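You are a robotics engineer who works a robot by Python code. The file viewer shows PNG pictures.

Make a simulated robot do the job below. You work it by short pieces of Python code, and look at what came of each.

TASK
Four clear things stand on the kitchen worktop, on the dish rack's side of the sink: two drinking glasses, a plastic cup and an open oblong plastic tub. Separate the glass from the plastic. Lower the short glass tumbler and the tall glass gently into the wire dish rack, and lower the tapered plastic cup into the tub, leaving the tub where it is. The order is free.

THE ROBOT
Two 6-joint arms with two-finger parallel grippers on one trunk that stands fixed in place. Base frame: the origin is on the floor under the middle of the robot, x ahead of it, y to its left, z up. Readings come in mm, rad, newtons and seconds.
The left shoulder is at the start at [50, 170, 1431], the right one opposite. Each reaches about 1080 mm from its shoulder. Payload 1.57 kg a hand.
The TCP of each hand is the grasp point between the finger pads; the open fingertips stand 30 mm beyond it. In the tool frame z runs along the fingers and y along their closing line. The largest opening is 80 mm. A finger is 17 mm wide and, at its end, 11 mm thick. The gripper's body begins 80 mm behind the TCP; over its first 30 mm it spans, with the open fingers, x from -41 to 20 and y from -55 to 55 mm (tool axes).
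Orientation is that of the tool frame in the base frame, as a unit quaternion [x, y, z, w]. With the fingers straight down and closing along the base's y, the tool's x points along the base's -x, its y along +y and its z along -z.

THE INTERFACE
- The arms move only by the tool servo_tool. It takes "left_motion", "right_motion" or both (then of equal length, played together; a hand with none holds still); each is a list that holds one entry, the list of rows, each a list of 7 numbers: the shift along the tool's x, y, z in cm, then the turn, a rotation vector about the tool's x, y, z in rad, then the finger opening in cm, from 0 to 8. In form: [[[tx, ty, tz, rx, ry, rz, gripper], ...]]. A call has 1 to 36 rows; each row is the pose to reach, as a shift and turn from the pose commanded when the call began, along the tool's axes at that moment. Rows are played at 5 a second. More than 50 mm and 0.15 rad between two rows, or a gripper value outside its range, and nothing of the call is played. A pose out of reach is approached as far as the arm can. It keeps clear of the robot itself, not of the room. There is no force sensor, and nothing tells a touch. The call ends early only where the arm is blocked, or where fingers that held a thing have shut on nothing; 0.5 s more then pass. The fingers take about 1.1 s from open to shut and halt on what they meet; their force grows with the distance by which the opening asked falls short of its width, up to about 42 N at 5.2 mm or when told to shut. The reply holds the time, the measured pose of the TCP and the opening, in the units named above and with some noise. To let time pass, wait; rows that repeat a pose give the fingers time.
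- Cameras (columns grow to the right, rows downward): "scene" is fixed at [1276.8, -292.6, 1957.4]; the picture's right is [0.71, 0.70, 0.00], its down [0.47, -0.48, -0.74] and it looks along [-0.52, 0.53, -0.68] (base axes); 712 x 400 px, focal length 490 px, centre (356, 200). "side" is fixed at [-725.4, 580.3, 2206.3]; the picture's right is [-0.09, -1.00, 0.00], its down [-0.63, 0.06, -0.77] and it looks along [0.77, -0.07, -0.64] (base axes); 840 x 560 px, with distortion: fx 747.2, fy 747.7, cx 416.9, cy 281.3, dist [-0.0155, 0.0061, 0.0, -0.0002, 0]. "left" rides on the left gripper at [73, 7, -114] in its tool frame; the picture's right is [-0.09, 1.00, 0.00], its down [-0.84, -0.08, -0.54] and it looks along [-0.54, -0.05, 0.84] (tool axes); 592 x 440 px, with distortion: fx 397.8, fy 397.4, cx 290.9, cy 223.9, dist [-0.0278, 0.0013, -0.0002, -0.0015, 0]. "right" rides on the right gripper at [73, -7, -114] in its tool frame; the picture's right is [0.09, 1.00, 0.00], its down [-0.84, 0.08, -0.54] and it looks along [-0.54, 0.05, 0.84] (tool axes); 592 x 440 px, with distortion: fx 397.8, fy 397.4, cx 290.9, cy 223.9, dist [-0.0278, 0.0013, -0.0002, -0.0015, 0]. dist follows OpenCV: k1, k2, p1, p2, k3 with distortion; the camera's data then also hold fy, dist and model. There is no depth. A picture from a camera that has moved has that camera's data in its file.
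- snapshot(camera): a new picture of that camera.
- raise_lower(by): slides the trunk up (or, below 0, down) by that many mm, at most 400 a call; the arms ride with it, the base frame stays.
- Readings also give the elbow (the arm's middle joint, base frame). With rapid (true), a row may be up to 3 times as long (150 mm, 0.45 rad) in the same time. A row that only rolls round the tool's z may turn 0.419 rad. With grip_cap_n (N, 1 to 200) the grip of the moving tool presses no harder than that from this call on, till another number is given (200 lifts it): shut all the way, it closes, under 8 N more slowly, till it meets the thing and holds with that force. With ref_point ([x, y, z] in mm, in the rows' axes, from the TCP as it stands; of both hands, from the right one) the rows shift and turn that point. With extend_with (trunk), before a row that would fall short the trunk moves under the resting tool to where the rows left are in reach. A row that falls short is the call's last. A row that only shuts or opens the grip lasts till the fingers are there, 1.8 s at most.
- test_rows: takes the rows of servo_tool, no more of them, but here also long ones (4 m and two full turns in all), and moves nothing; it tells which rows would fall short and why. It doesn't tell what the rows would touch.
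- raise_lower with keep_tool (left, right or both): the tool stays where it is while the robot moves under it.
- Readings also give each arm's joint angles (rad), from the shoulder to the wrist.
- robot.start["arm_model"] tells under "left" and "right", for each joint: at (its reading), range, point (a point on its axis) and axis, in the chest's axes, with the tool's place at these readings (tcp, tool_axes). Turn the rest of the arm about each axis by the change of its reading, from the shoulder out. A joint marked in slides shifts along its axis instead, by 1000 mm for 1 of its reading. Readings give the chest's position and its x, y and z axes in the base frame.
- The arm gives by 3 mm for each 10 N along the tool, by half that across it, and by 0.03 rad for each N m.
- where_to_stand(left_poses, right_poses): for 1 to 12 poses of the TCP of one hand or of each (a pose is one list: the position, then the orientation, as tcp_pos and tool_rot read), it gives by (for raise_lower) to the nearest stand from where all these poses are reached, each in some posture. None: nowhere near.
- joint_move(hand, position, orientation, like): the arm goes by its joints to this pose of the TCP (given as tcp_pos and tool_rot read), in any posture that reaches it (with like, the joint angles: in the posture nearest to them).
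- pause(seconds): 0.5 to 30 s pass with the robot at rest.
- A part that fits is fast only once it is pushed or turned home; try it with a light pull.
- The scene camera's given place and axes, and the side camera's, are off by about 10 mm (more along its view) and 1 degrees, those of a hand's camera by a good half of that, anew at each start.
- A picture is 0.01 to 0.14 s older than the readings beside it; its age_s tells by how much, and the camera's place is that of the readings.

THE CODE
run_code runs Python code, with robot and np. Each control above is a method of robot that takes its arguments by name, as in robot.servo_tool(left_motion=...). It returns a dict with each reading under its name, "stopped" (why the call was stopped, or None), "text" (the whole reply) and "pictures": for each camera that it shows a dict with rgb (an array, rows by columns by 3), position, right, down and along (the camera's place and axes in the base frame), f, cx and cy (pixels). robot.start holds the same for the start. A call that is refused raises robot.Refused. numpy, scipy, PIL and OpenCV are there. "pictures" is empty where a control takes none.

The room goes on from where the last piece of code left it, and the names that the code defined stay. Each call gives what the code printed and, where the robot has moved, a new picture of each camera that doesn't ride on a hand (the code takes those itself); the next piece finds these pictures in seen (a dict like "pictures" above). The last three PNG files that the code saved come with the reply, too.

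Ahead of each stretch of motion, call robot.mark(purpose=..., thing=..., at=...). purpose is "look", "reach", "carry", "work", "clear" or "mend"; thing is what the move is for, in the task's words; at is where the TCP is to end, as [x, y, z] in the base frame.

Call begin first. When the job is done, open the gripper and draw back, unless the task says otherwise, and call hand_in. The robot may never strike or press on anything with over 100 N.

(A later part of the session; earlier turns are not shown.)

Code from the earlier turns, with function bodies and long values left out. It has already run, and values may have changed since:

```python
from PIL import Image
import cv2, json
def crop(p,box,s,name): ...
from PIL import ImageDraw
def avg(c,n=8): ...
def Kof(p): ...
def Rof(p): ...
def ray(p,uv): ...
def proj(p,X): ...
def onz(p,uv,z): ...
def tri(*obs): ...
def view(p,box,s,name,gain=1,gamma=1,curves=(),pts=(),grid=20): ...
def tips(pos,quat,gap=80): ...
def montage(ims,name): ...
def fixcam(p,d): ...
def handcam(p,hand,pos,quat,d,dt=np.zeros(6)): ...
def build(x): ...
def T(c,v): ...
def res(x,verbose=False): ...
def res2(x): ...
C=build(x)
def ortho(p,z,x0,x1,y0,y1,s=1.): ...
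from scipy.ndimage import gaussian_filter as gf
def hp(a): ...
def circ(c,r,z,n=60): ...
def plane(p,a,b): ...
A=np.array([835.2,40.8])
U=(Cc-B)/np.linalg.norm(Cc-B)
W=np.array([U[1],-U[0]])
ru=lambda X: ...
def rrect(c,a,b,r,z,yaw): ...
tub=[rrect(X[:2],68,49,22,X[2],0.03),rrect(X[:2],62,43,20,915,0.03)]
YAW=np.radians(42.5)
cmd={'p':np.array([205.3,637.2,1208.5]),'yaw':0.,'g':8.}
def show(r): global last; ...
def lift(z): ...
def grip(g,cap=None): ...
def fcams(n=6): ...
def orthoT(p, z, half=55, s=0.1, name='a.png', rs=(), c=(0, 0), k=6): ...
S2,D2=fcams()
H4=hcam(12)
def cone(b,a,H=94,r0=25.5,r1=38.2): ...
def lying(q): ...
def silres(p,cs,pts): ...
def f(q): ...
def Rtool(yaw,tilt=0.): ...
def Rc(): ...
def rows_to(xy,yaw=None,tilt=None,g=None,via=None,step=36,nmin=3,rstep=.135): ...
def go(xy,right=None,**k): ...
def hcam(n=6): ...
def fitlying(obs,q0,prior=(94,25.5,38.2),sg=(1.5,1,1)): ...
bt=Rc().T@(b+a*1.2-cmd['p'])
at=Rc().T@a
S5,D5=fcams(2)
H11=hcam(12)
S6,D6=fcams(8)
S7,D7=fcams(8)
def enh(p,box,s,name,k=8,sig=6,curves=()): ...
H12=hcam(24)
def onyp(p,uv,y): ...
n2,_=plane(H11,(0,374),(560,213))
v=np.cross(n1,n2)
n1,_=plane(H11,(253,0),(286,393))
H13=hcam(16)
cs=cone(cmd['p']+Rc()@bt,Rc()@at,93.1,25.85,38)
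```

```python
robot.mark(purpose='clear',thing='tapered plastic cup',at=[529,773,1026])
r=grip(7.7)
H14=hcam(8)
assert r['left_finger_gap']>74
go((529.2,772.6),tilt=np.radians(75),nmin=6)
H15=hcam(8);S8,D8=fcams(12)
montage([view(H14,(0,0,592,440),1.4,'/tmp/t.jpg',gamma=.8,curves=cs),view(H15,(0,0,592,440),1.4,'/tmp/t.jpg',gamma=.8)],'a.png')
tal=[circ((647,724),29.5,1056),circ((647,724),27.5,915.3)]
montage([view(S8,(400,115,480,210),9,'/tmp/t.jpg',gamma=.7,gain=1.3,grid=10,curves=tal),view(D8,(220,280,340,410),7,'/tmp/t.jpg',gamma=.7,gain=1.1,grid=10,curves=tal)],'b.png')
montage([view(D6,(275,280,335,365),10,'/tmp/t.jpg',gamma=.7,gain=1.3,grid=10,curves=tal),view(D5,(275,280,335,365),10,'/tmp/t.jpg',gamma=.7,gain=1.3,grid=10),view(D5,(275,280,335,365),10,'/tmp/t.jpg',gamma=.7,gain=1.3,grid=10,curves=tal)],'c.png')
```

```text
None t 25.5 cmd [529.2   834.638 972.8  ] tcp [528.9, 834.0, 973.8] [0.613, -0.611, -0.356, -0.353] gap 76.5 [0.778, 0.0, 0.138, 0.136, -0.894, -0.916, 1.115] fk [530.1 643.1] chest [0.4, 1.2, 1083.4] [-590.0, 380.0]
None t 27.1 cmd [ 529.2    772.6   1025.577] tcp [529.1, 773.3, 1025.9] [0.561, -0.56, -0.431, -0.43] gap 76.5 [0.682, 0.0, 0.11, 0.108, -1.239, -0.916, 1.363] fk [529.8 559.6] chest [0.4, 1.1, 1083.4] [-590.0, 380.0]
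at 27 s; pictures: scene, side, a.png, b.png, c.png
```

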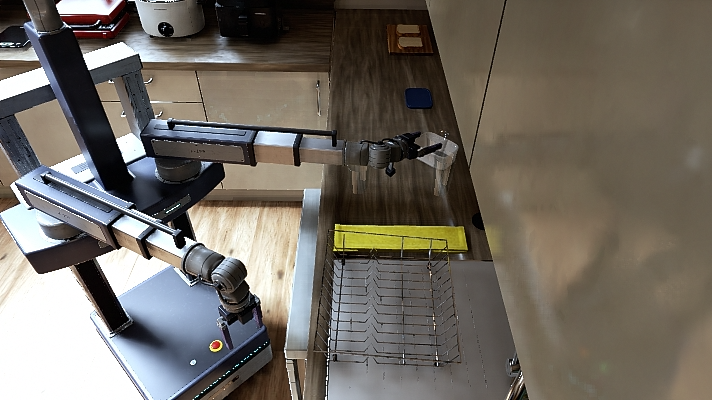

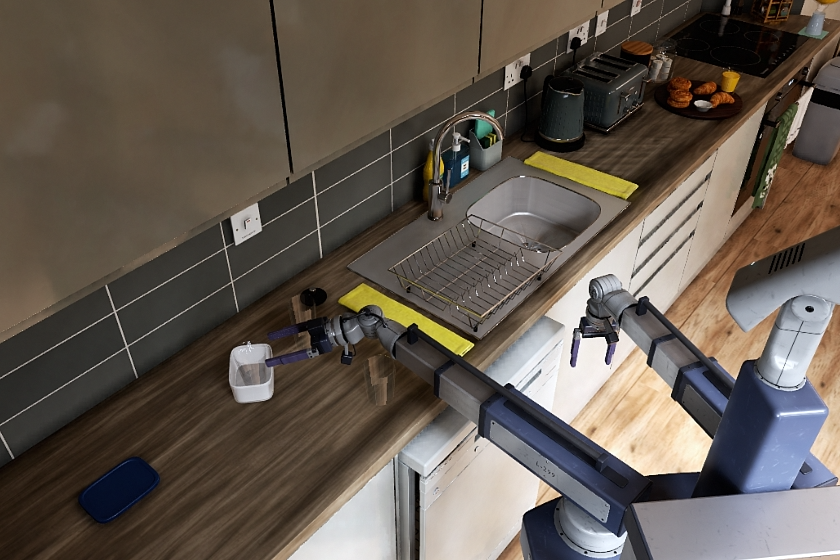

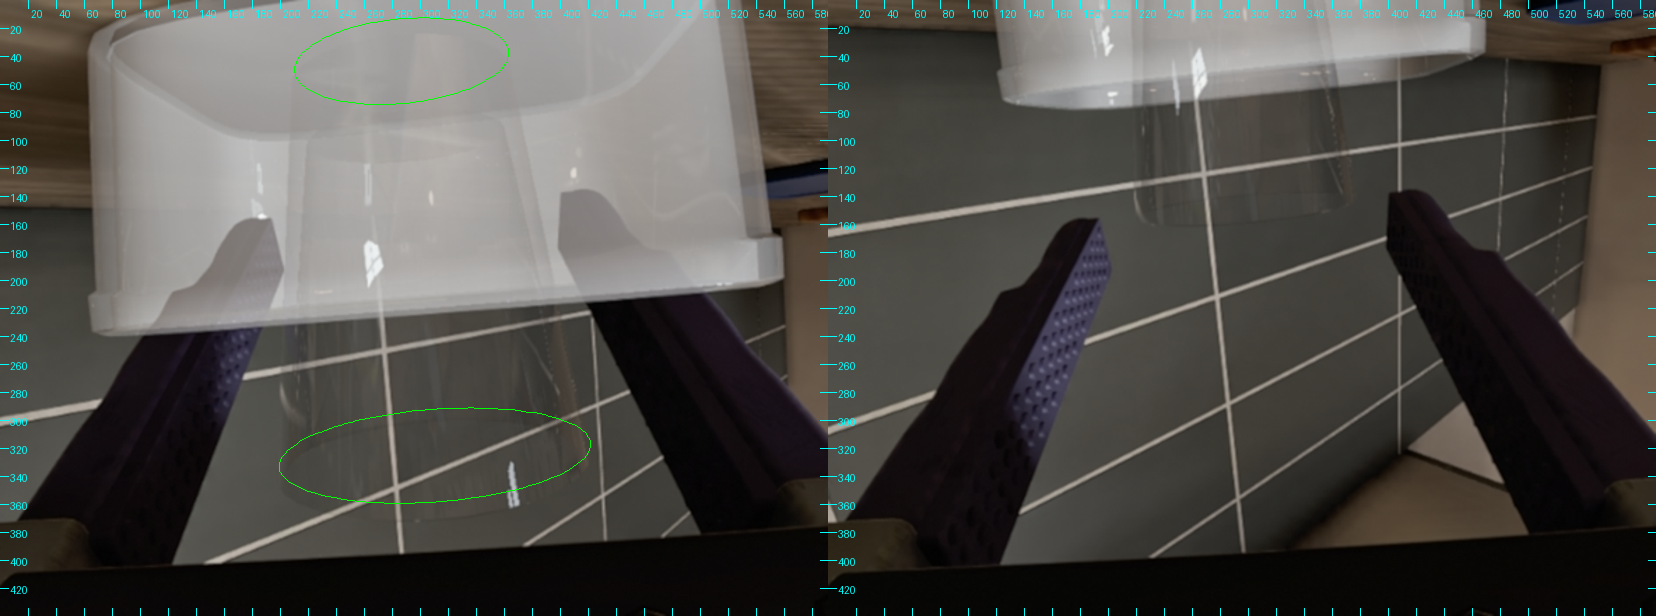

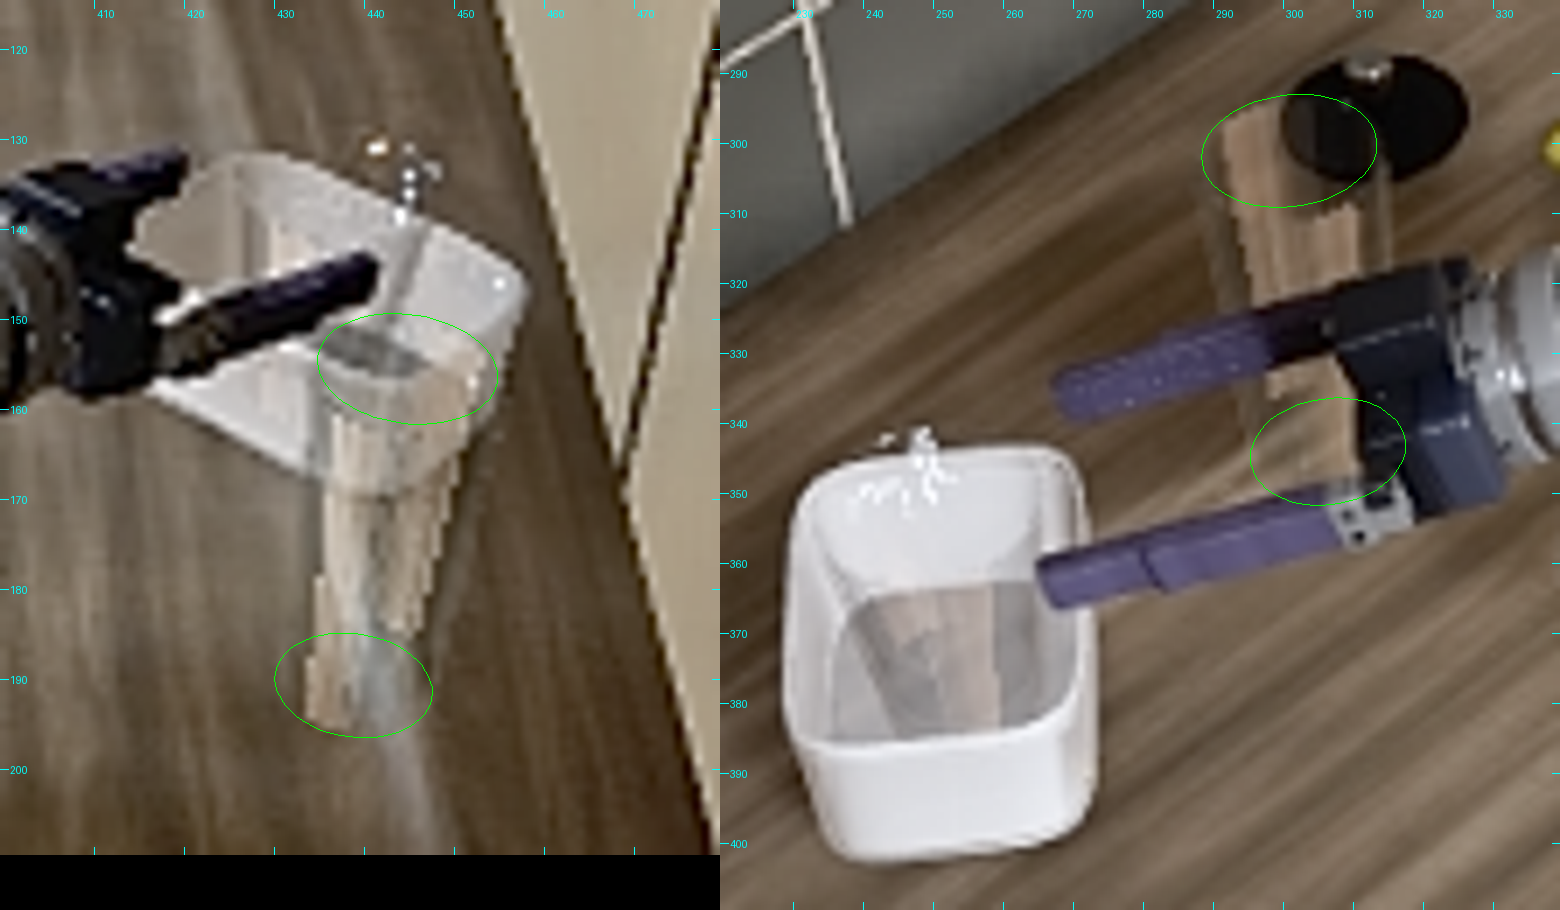

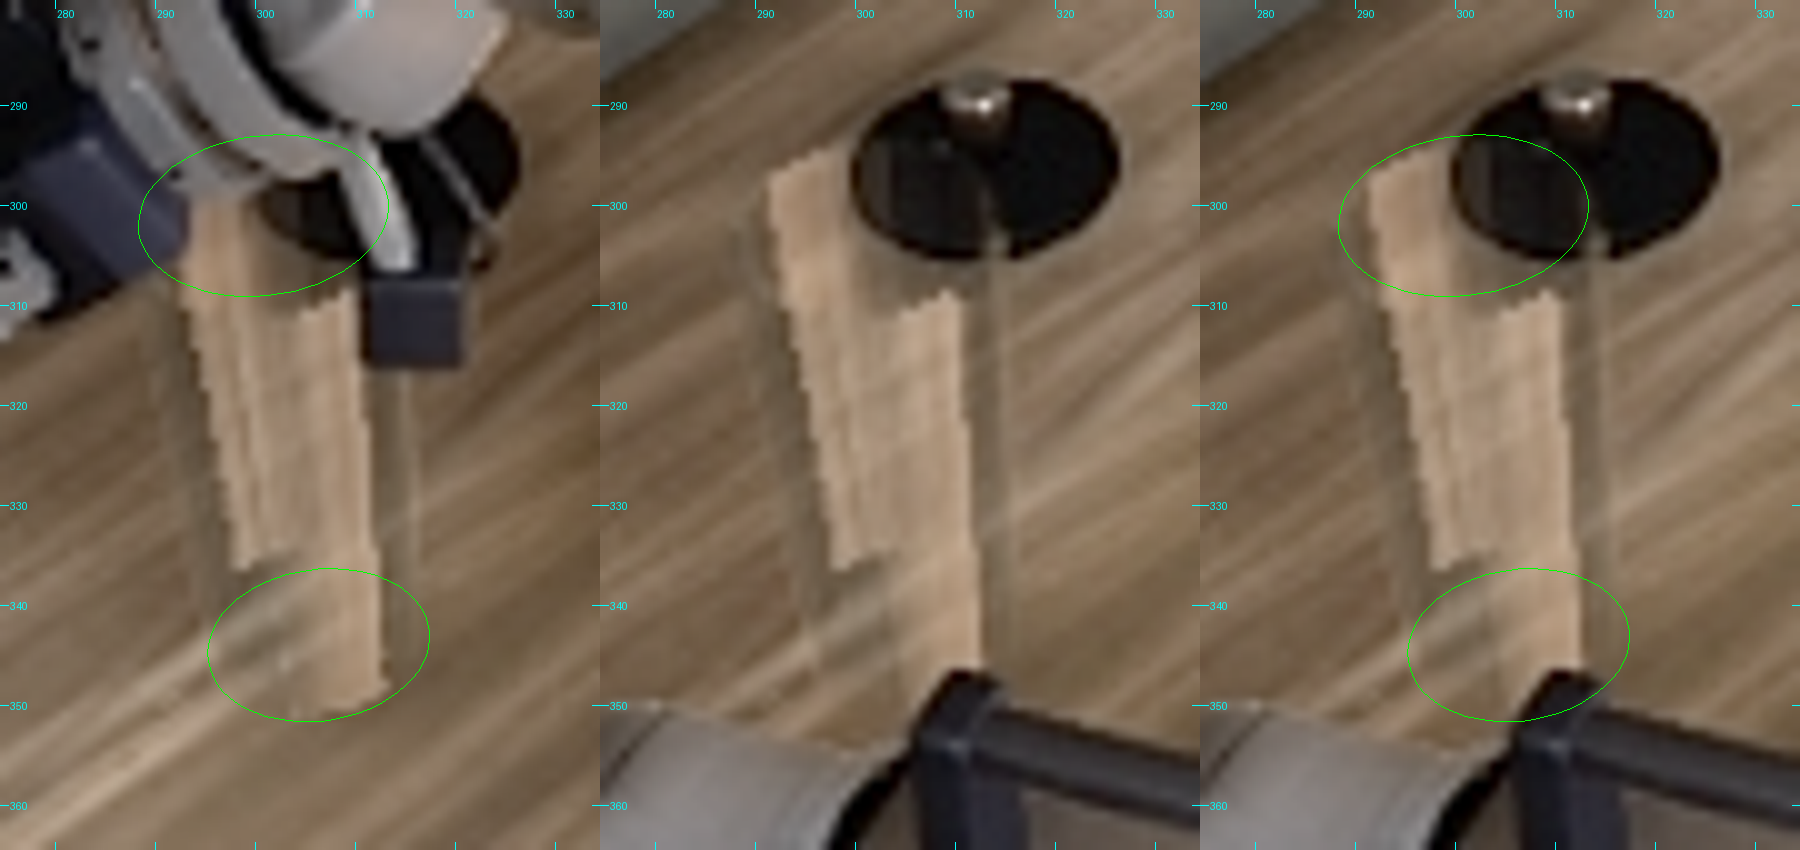

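```python
robot.mark(purpose='reach',thing='tall glass',at=[646,724,1040])
lift(1330-220*np.cos(cmd['tilt']))
go((646,724),yaw=YAW,tilt=0.,g=8.,rstep=.145)
H16=hcam(16)
tal=[circ((646,724),31,1055),circ((646,724),27.5,915.3)]
view(H16,(0,0,592,440),2.5,'b.png',gamma=.75,gain=1.2,curves=tal); orthoT(H16,1055,k=4)
```

```text
None t 30.4 cmd [ 529.2   772.6  1273.06] tcp [529.1, 772.0, 1274.4] [0.561, -0.56, -0.432, -0.431] gap 76.5 [0.682, 0.0, 0.11, 0.108, -1.241, -0.916, 1.365] fk [529.8 559.6] chest [-0.2, 1.4, 1330.1] [-837.0, 133.0]
None t 34.4 cmd [ 646.  724. 1110.] tcp [645.8, 724.8, 1111.2] [-0.361, 0.932, 0.001, 0.0] gap 79.7 [0.749, 0.0, 0.208, 0.206, -0.002, -1.569, -0.007] fk [646.1 724.3] chest [1.0, 0.9, 1331.5] [-837.0, 133.0]
at 34 s; pictures: scene, side, b.png, a.png
```

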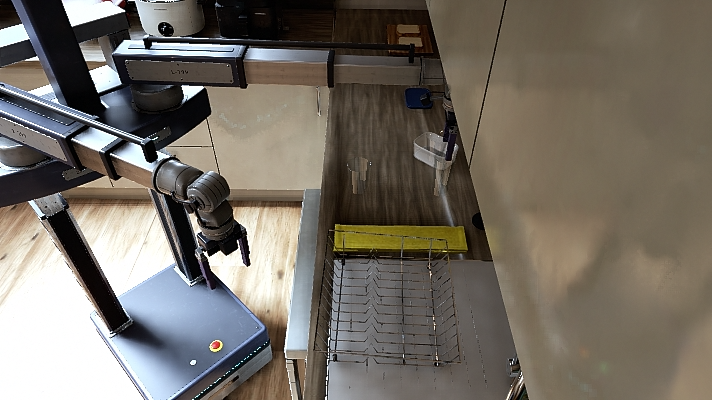

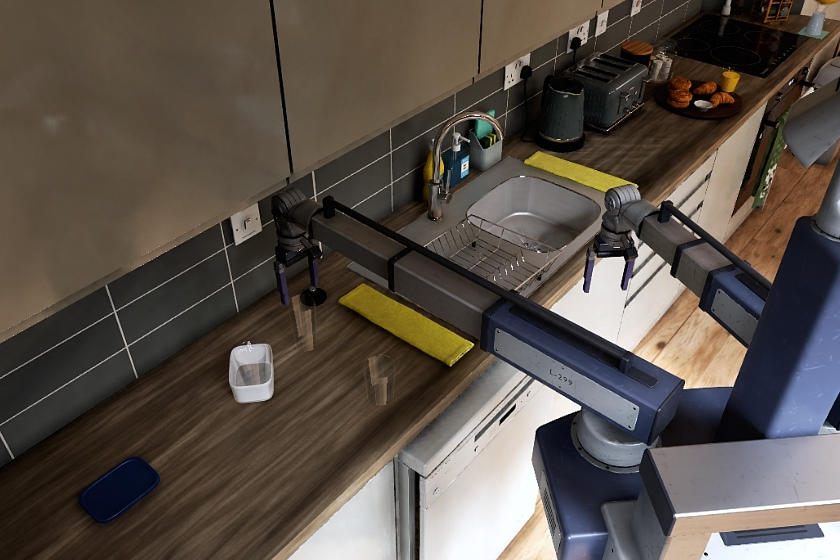

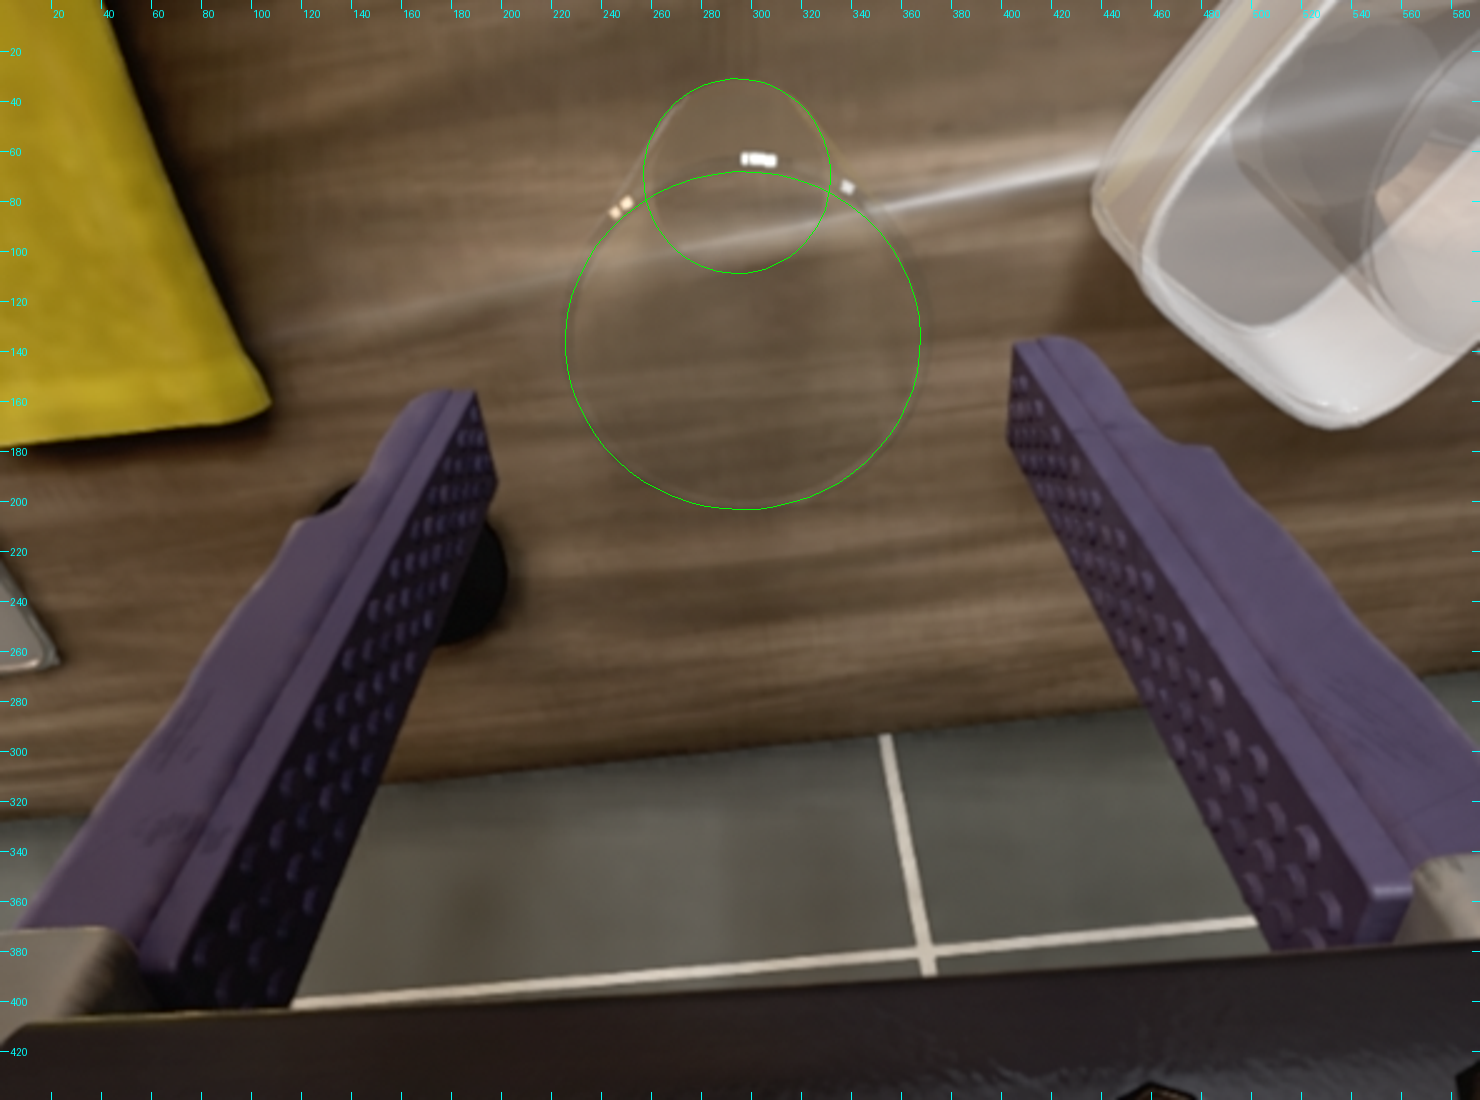

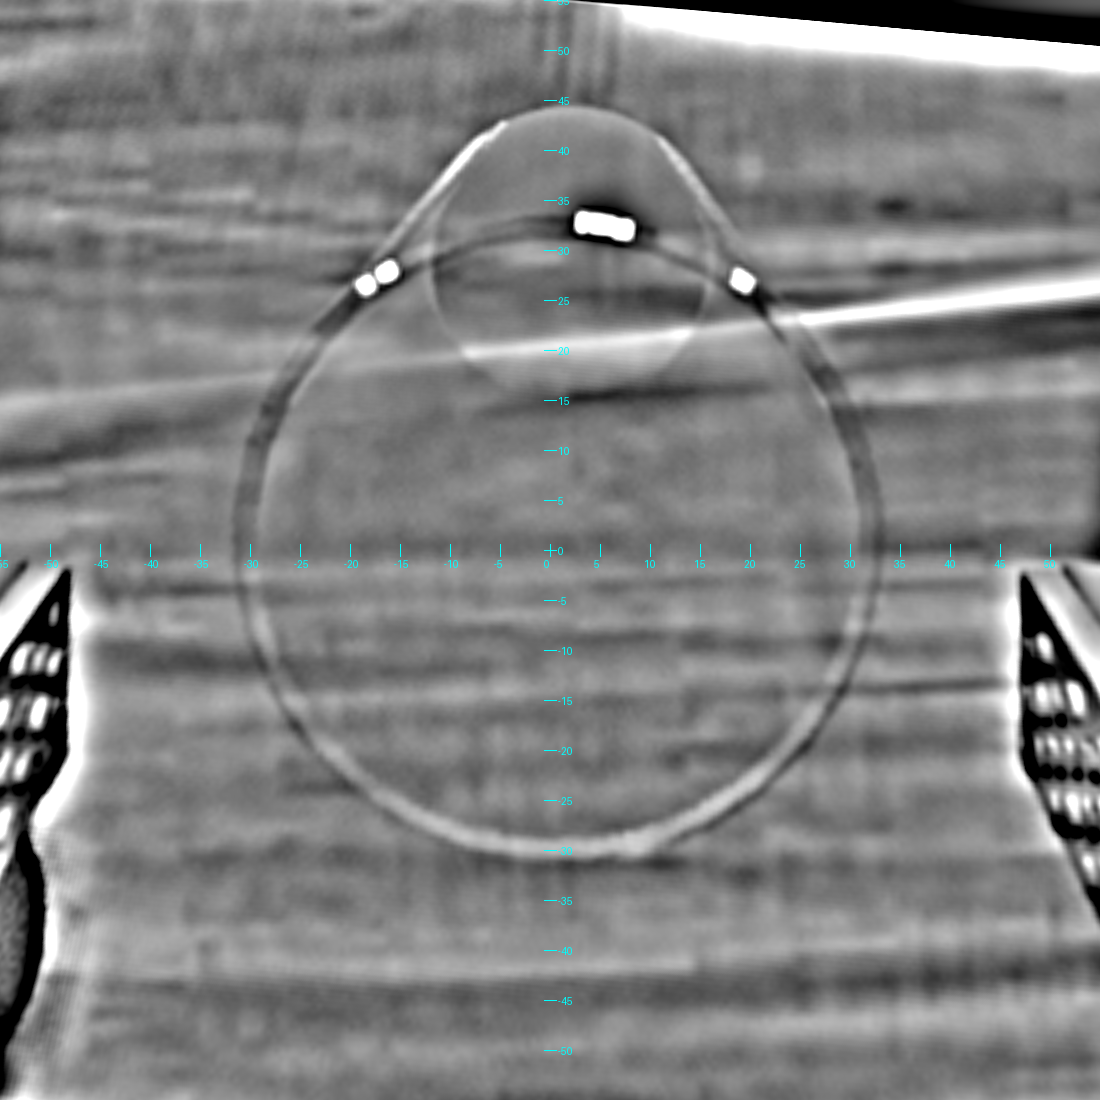

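```python
lift(1028)
H17=hcam(12)
orthoT(H17,1055,k=4)
view(H17,(0,0,592,440),2,'b.png',gamma=.75,gain=1.2,curves=tal)
```

```text
None t 35.9 cmd [ 646.  724. 1028.] tcp [645.2, 724.9, 1028.0] [-0.362, 0.932, 0.001, 0.001] gap 79.7 [0.749, 0.0, 0.208, 0.206, -0.002, -1.569, -0.007] fk [646.1 724.3] chest [0.4, 1.9, 1249.9] [-755.0, 215.0]
at 36 s; pictures: scene, side, a.png, b.png
```

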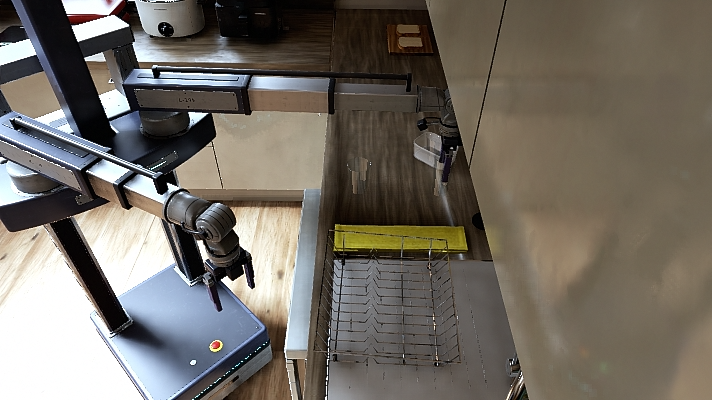

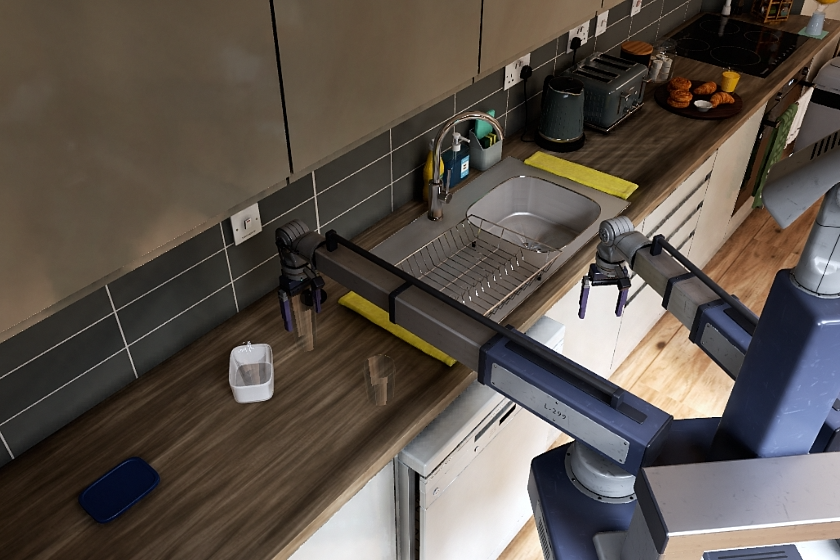

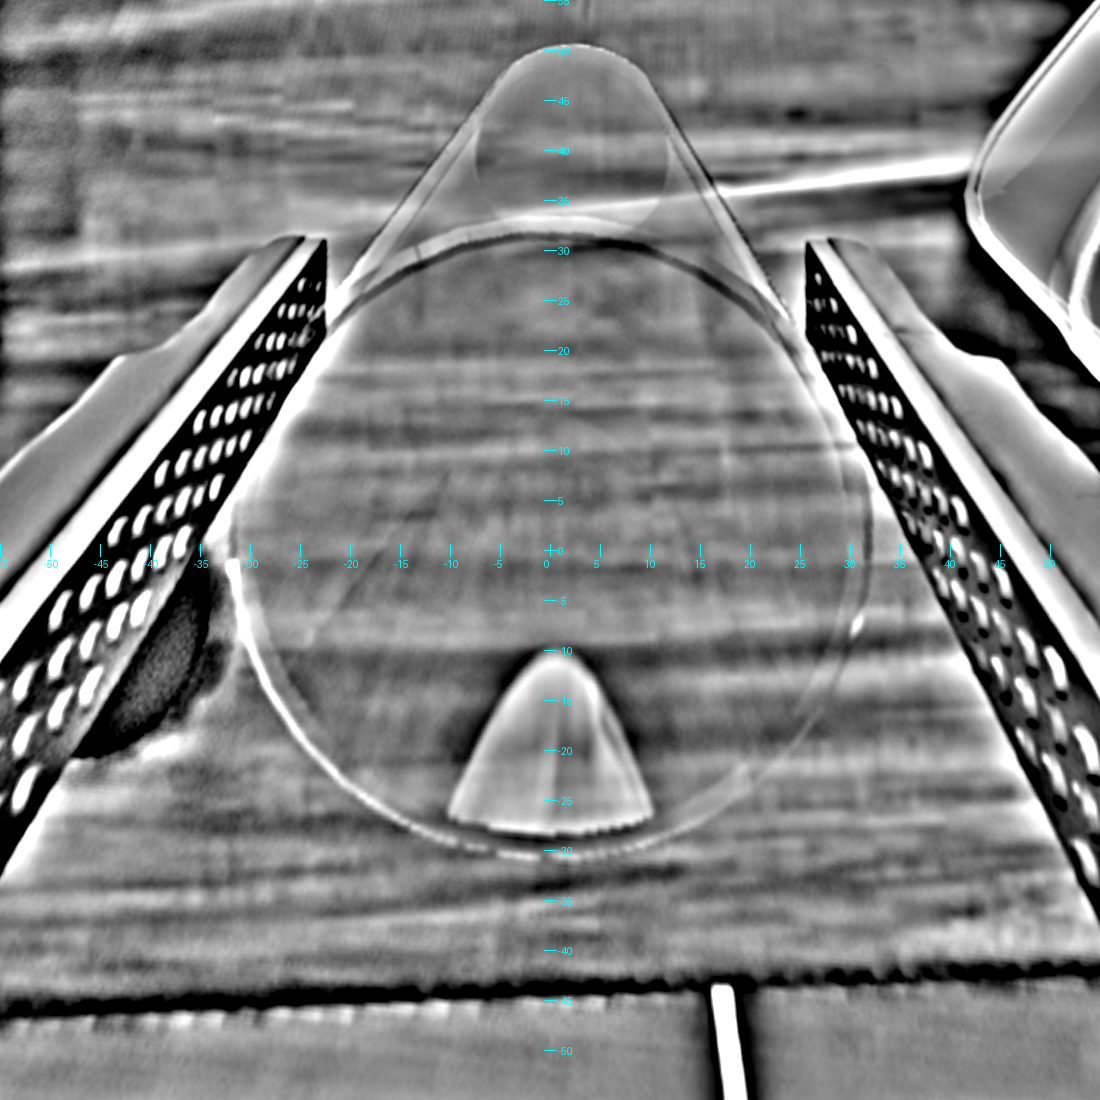

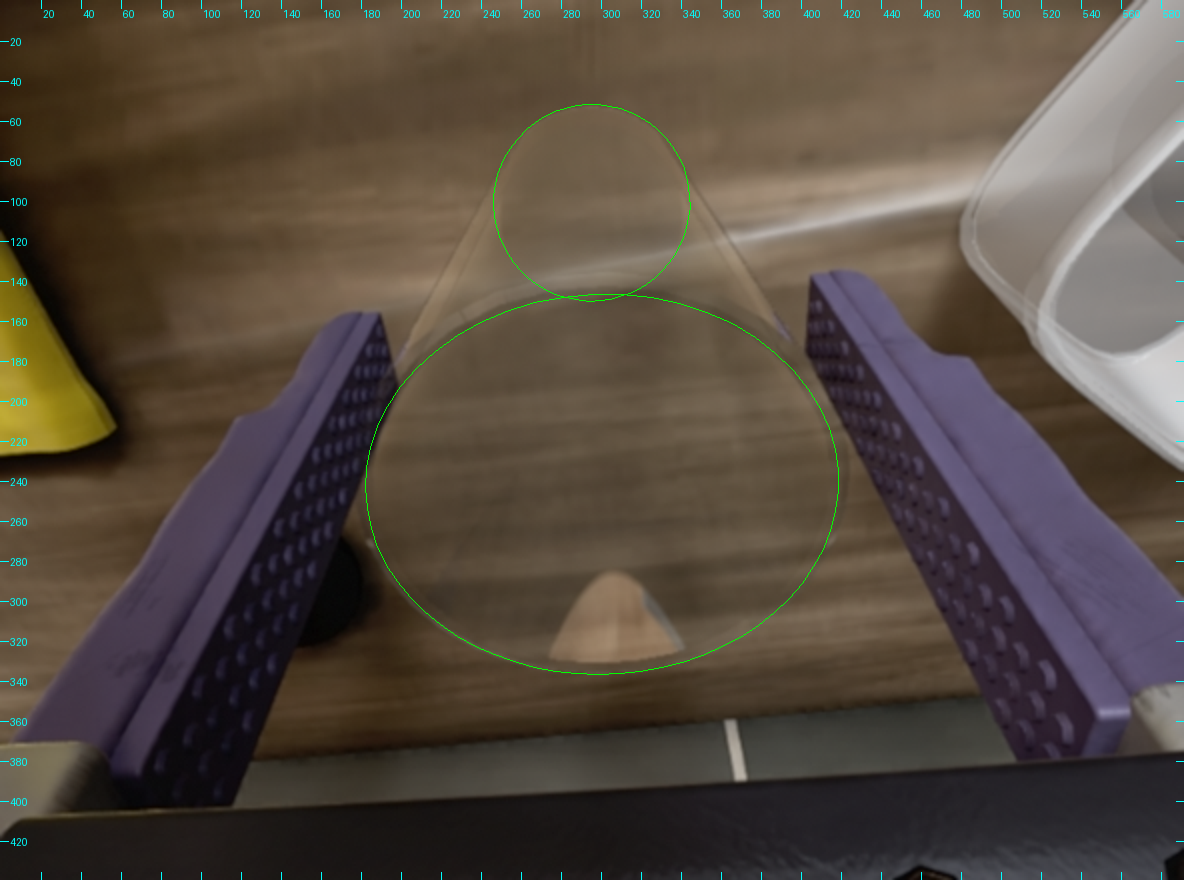

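```python
r=grip(0,14)
H18=hcam(8)
assert 58<r['left_finger_gap']<68
rk=lambda u,w,z=0:np.r_[A+u*U+w*W,z]
Tg=rk(139,230,1051)
robot.mark(purpose='carry',thing='tall glass',at=[float(v) for v in Tg])
r=lift(1138)
H19=hcam(8)
montage([view(H18,(100,0,500,400),2,'/tmp/t.jpg',gamma=.75,gain=1.2),view(H19,(100,0,500,400),2,'/tmp/t.jpg',gamma=.75,gain=1.2)],'a.png')
for s_uv,d_uv in [((328.5,229.5),(481.5,316.8)),((401,256.7),(426,300.8)),((378,255.7),(442.7,310)),((428.5,258),(405,287.5)),((403.3,364),(497,248.7)),((377.3,362.5),(514.5,256.5))]:
    X,e=tri((C['S'],s_uv),(D2,d_uv));print(ru(X),e)
```

```text
None t 37.7 cmd [ 646.  724. 1028.] tcp [645.5, 724.7, 1027.9] [-0.363, 0.932, 0.0, 0.003] gap 63.4 [0.75, 0.0, 0.208, 0.206, 0.002, -1.566, -0.009] fk [645.6 724.9] chest [0.5, 1.9, 1249.9] [-755.0, 215.0]
None t 39.5 cmd [ 646.  724. 1138.] tcp [646.7, 725.8, 1139.6] [-0.363, 0.932, 0.001, 0.002] gap 63.3 [0.749, 0.0, 0.206, 0.204, 0.0, -1.566, -0.007] fk [643.2 721.5] chest [2.1, 0.9, 1359.2] [-865.0, 105.0]
[ 349.521   -1.449 1013.023] [1.7, 1.7]
[329.298 193.646 939.64 ] [2.0, 2.0]
[329.315 133.731 941.334] [0.3, 0.3]
[327.795 268.172 941.923] [0.7, 0.7]
[ 19.985 194.375 937.331] [0.5, 0.5]
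[ 18.834 135.155 939.289] [1.7, 1.7]
at 40 s; pictures: scene, side, a.png
```

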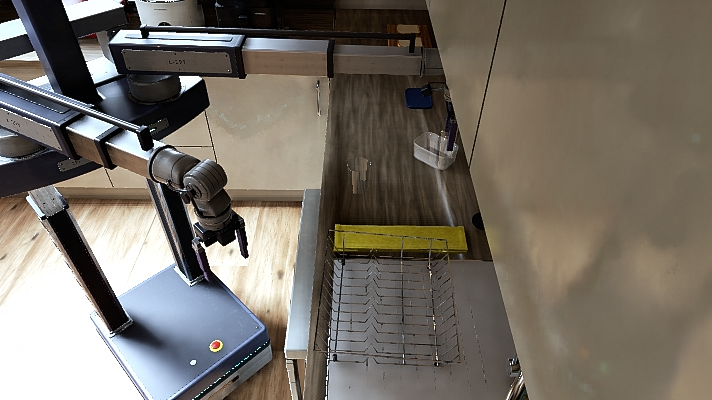

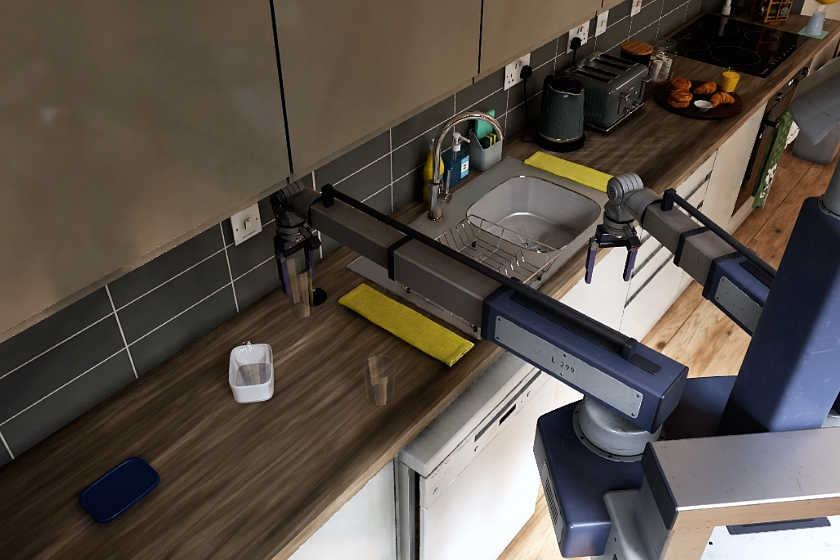

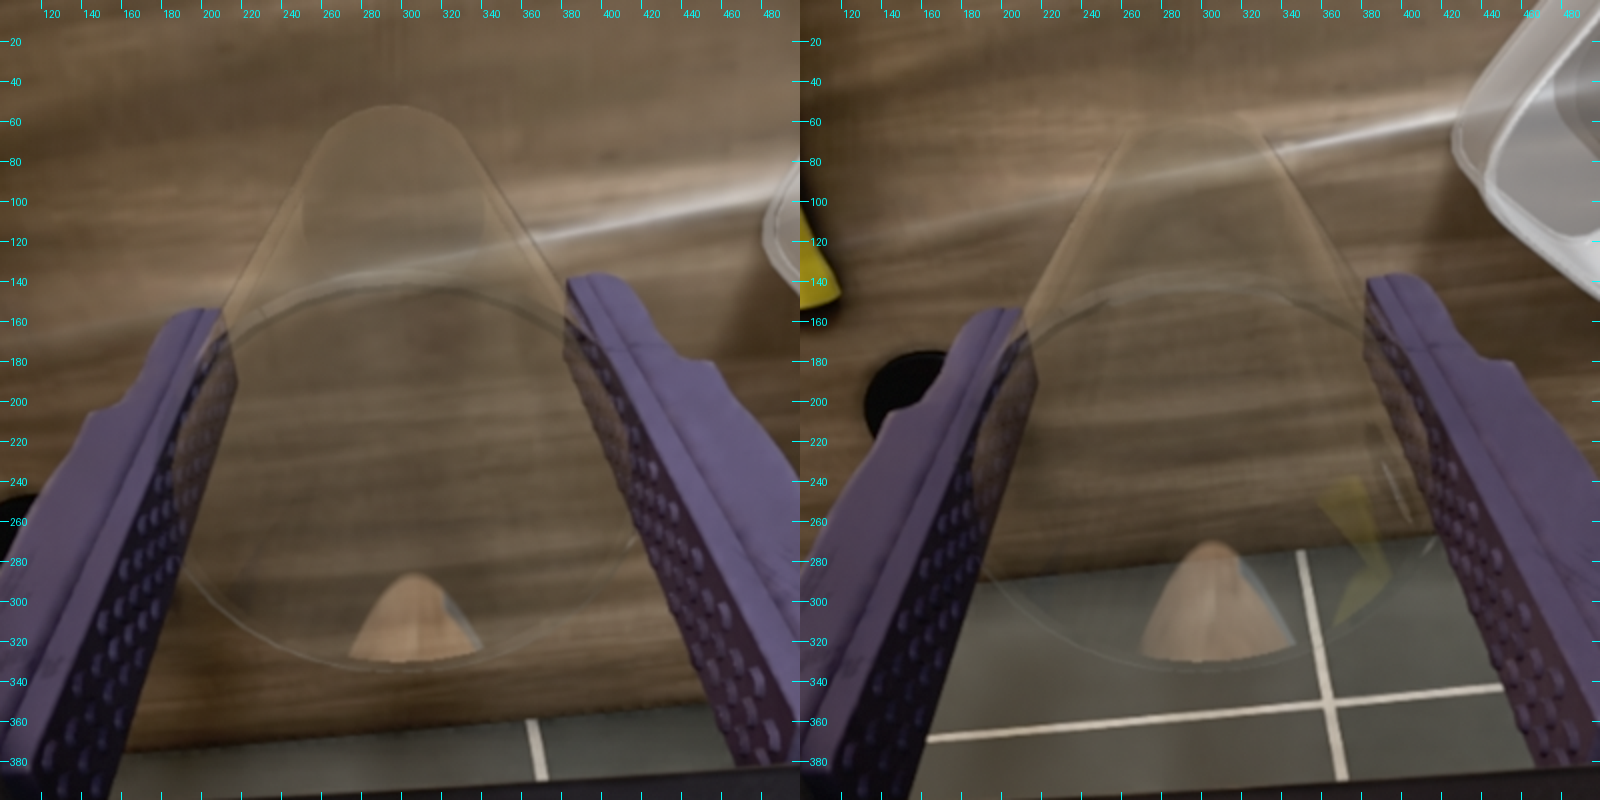

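```python
Tg=rk(136,231,1054)
go(Tg,step=42)
H20=hcam(16);S9,D9=fcams(8)
wires=[np.array([rk(19.5+25.83*k,w,940) for w in np.linspace(135,280,8)]) for k in range(13)]+[np.array([rk(u,w,940) for u in np.linspace(20,329,12)]) for w in(194,268.5)]
view(H20,(0,0,592,440),2.5,'a.png',gamma=.75,gain=1.2)
view(H20,(0,0,592,300),2.5,'b.png',gamma=.75,gain=1.2,curves=wires+[circ(cmd['p'],27,940)])
```

```text
None t 43.9 cmd [ 913.828  297.071 1138.   ] tcp [913.5, 297.9, 1138.6] [-0.363, 0.932, 0.001, 0.003] gap 63.3 [0.145, 0.0, 0.236, 0.234, -0.003, -1.566, 0.595] fk [910.9 295.7] chest [1.9, 0.3, 1359.7] [-865.0, 105.0]
at 44 s; pictures: scene, side, a.png, b.png
```

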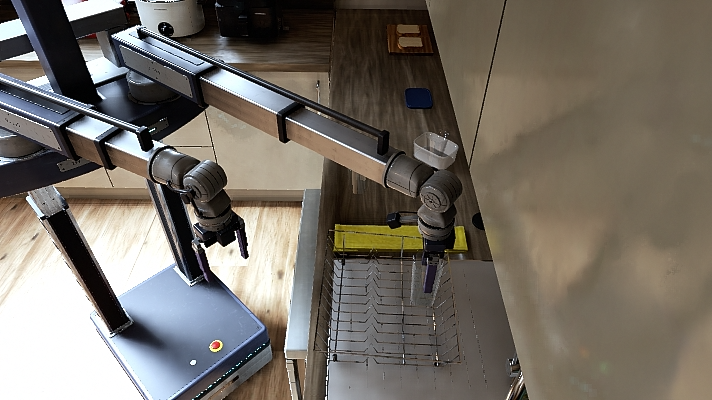

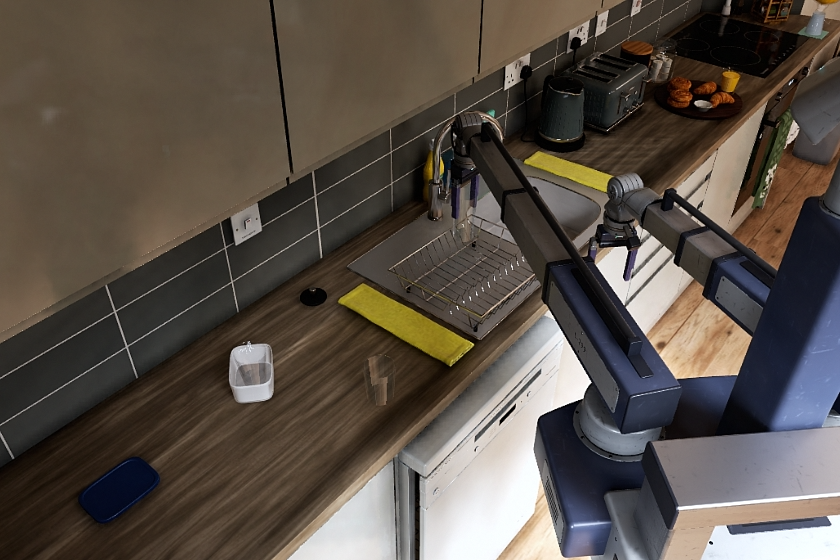

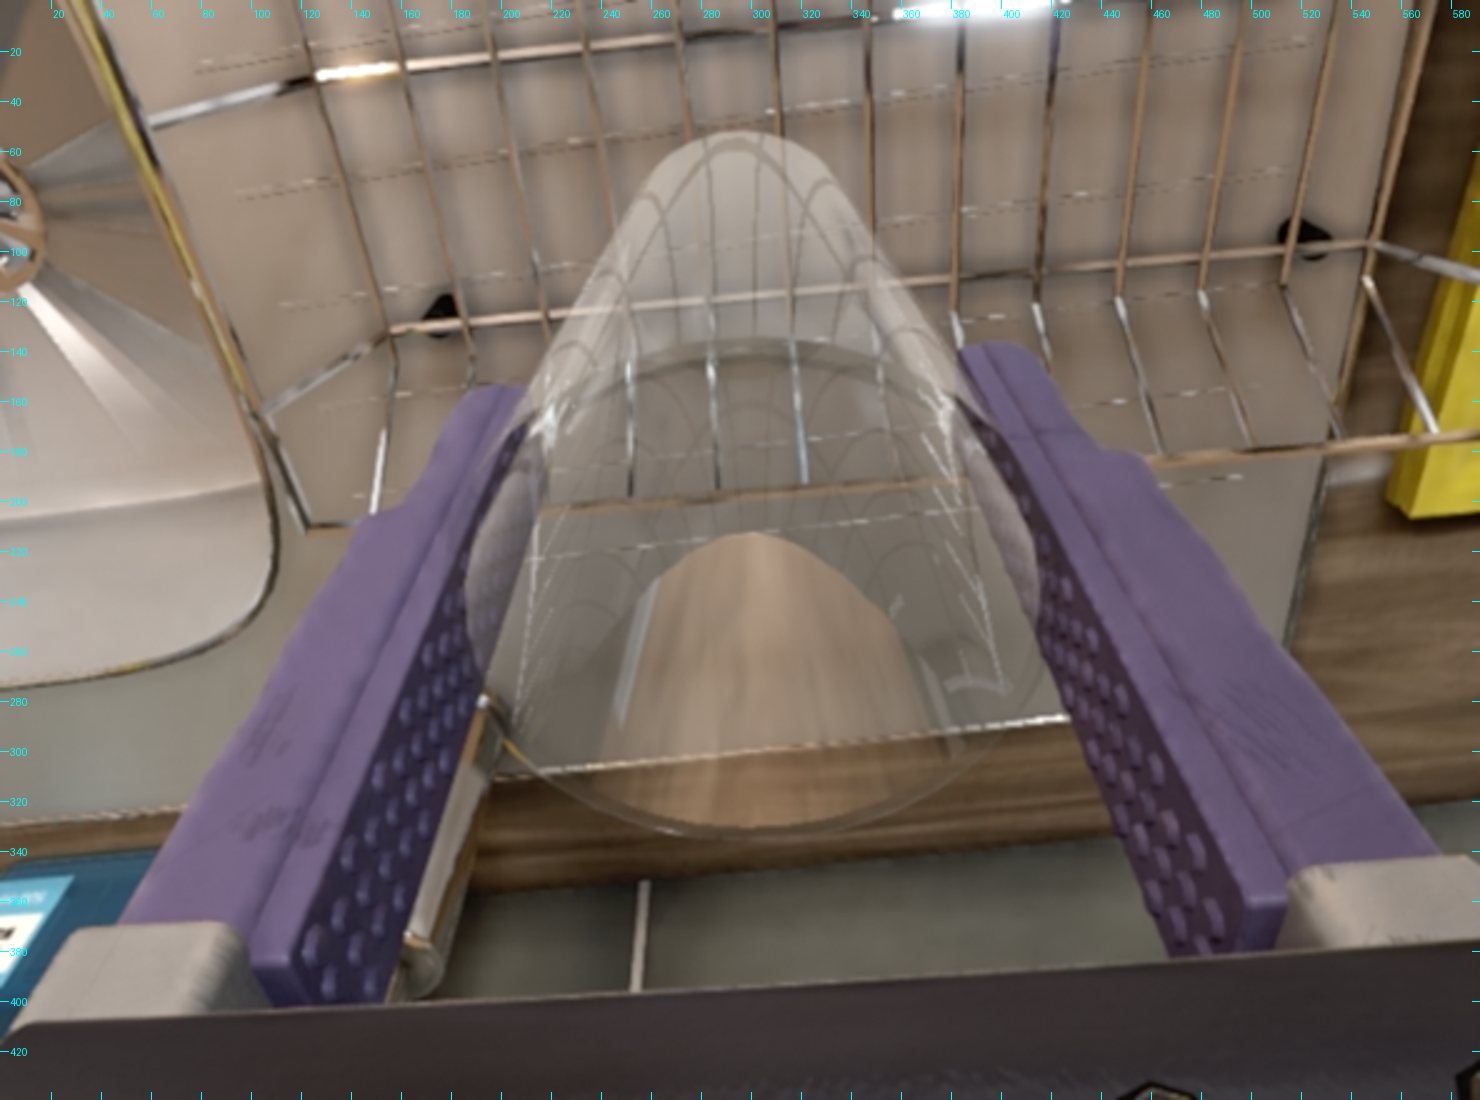

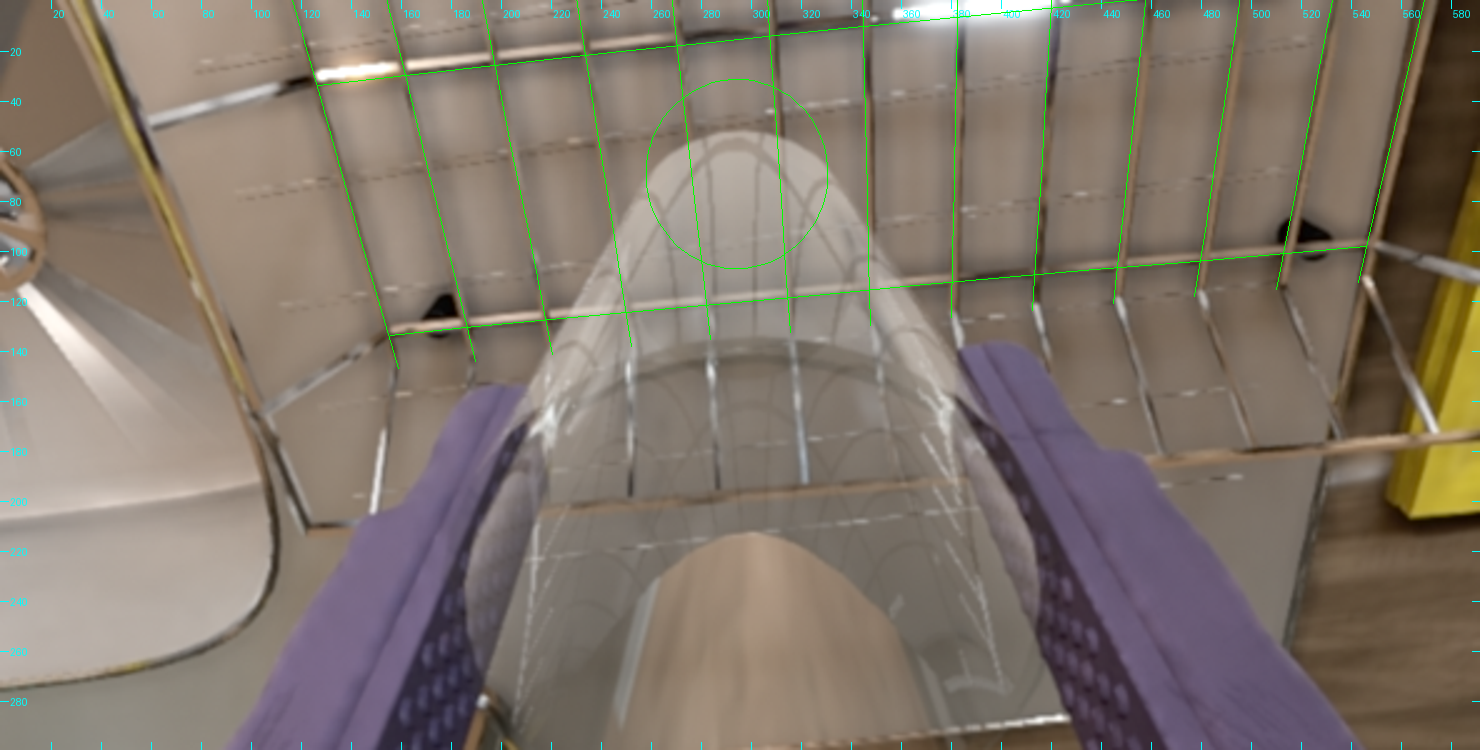

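```python
lift(1065)
H21=hcam(16)
view(H21,(0,0,592,440),2.5,'a.png',gamma=.75,gain=1.2)
view(H21,(0,0,592,300),2.5,'b.png',gamma=.75,gain=1.2,curves=wires+[circ(cmd['p'],27,cmd['p'][2]-112.7)])
def orthoR(p,z,u0,u1,w0,w1,s=.25):
    us=np.arange(u0,u1,s);ws=np.arange(w0,w1,s);gu,gw=np.meshgrid(us,ws)
    X=np.c_[A+gu.reshape(-1,1)*U+gw.reshape(-1,1)*W,np.full(gu.size,z)]
    uv=proj(p,X).reshape(len(ws),len(us),2).astype(np.float32)
    return cv2.remap(p['rgbf'].astype(np.float32),uv[...,0],uv[...,1],cv2.INTER_CUBIC)
o=[orthoR(h,940,0,345,185,285) for h in(H20,H21)]
I=Image.fromarray(np.clip(np.vstack(o)*1.4,0,255).astype(np.uint8));d=ImageDraw.Draw(I)
for k in range(13):
    q=(19.5+25.83*k)*4
    for y in(0,390,780):d.line([(q,y),(q,y+20)],fill='cyan')
I.save('c.png')
```

```text
None t 45.3 cmd [ 913.828  297.071 1065.   ] tcp [913.3, 298.3, 1066.9] [-0.363, 0.932, 0.001, 0.003] gap 63.3 [0.147, 0.0, 0.236, 0.234, -0.003, -1.566, 0.595] fk [910.6 297.4] chest [1.7, 1.9, 1288.5] [-792.0, 178.0]
at 45 s; pictures: scene, side, a.png, b.png, c.png
```

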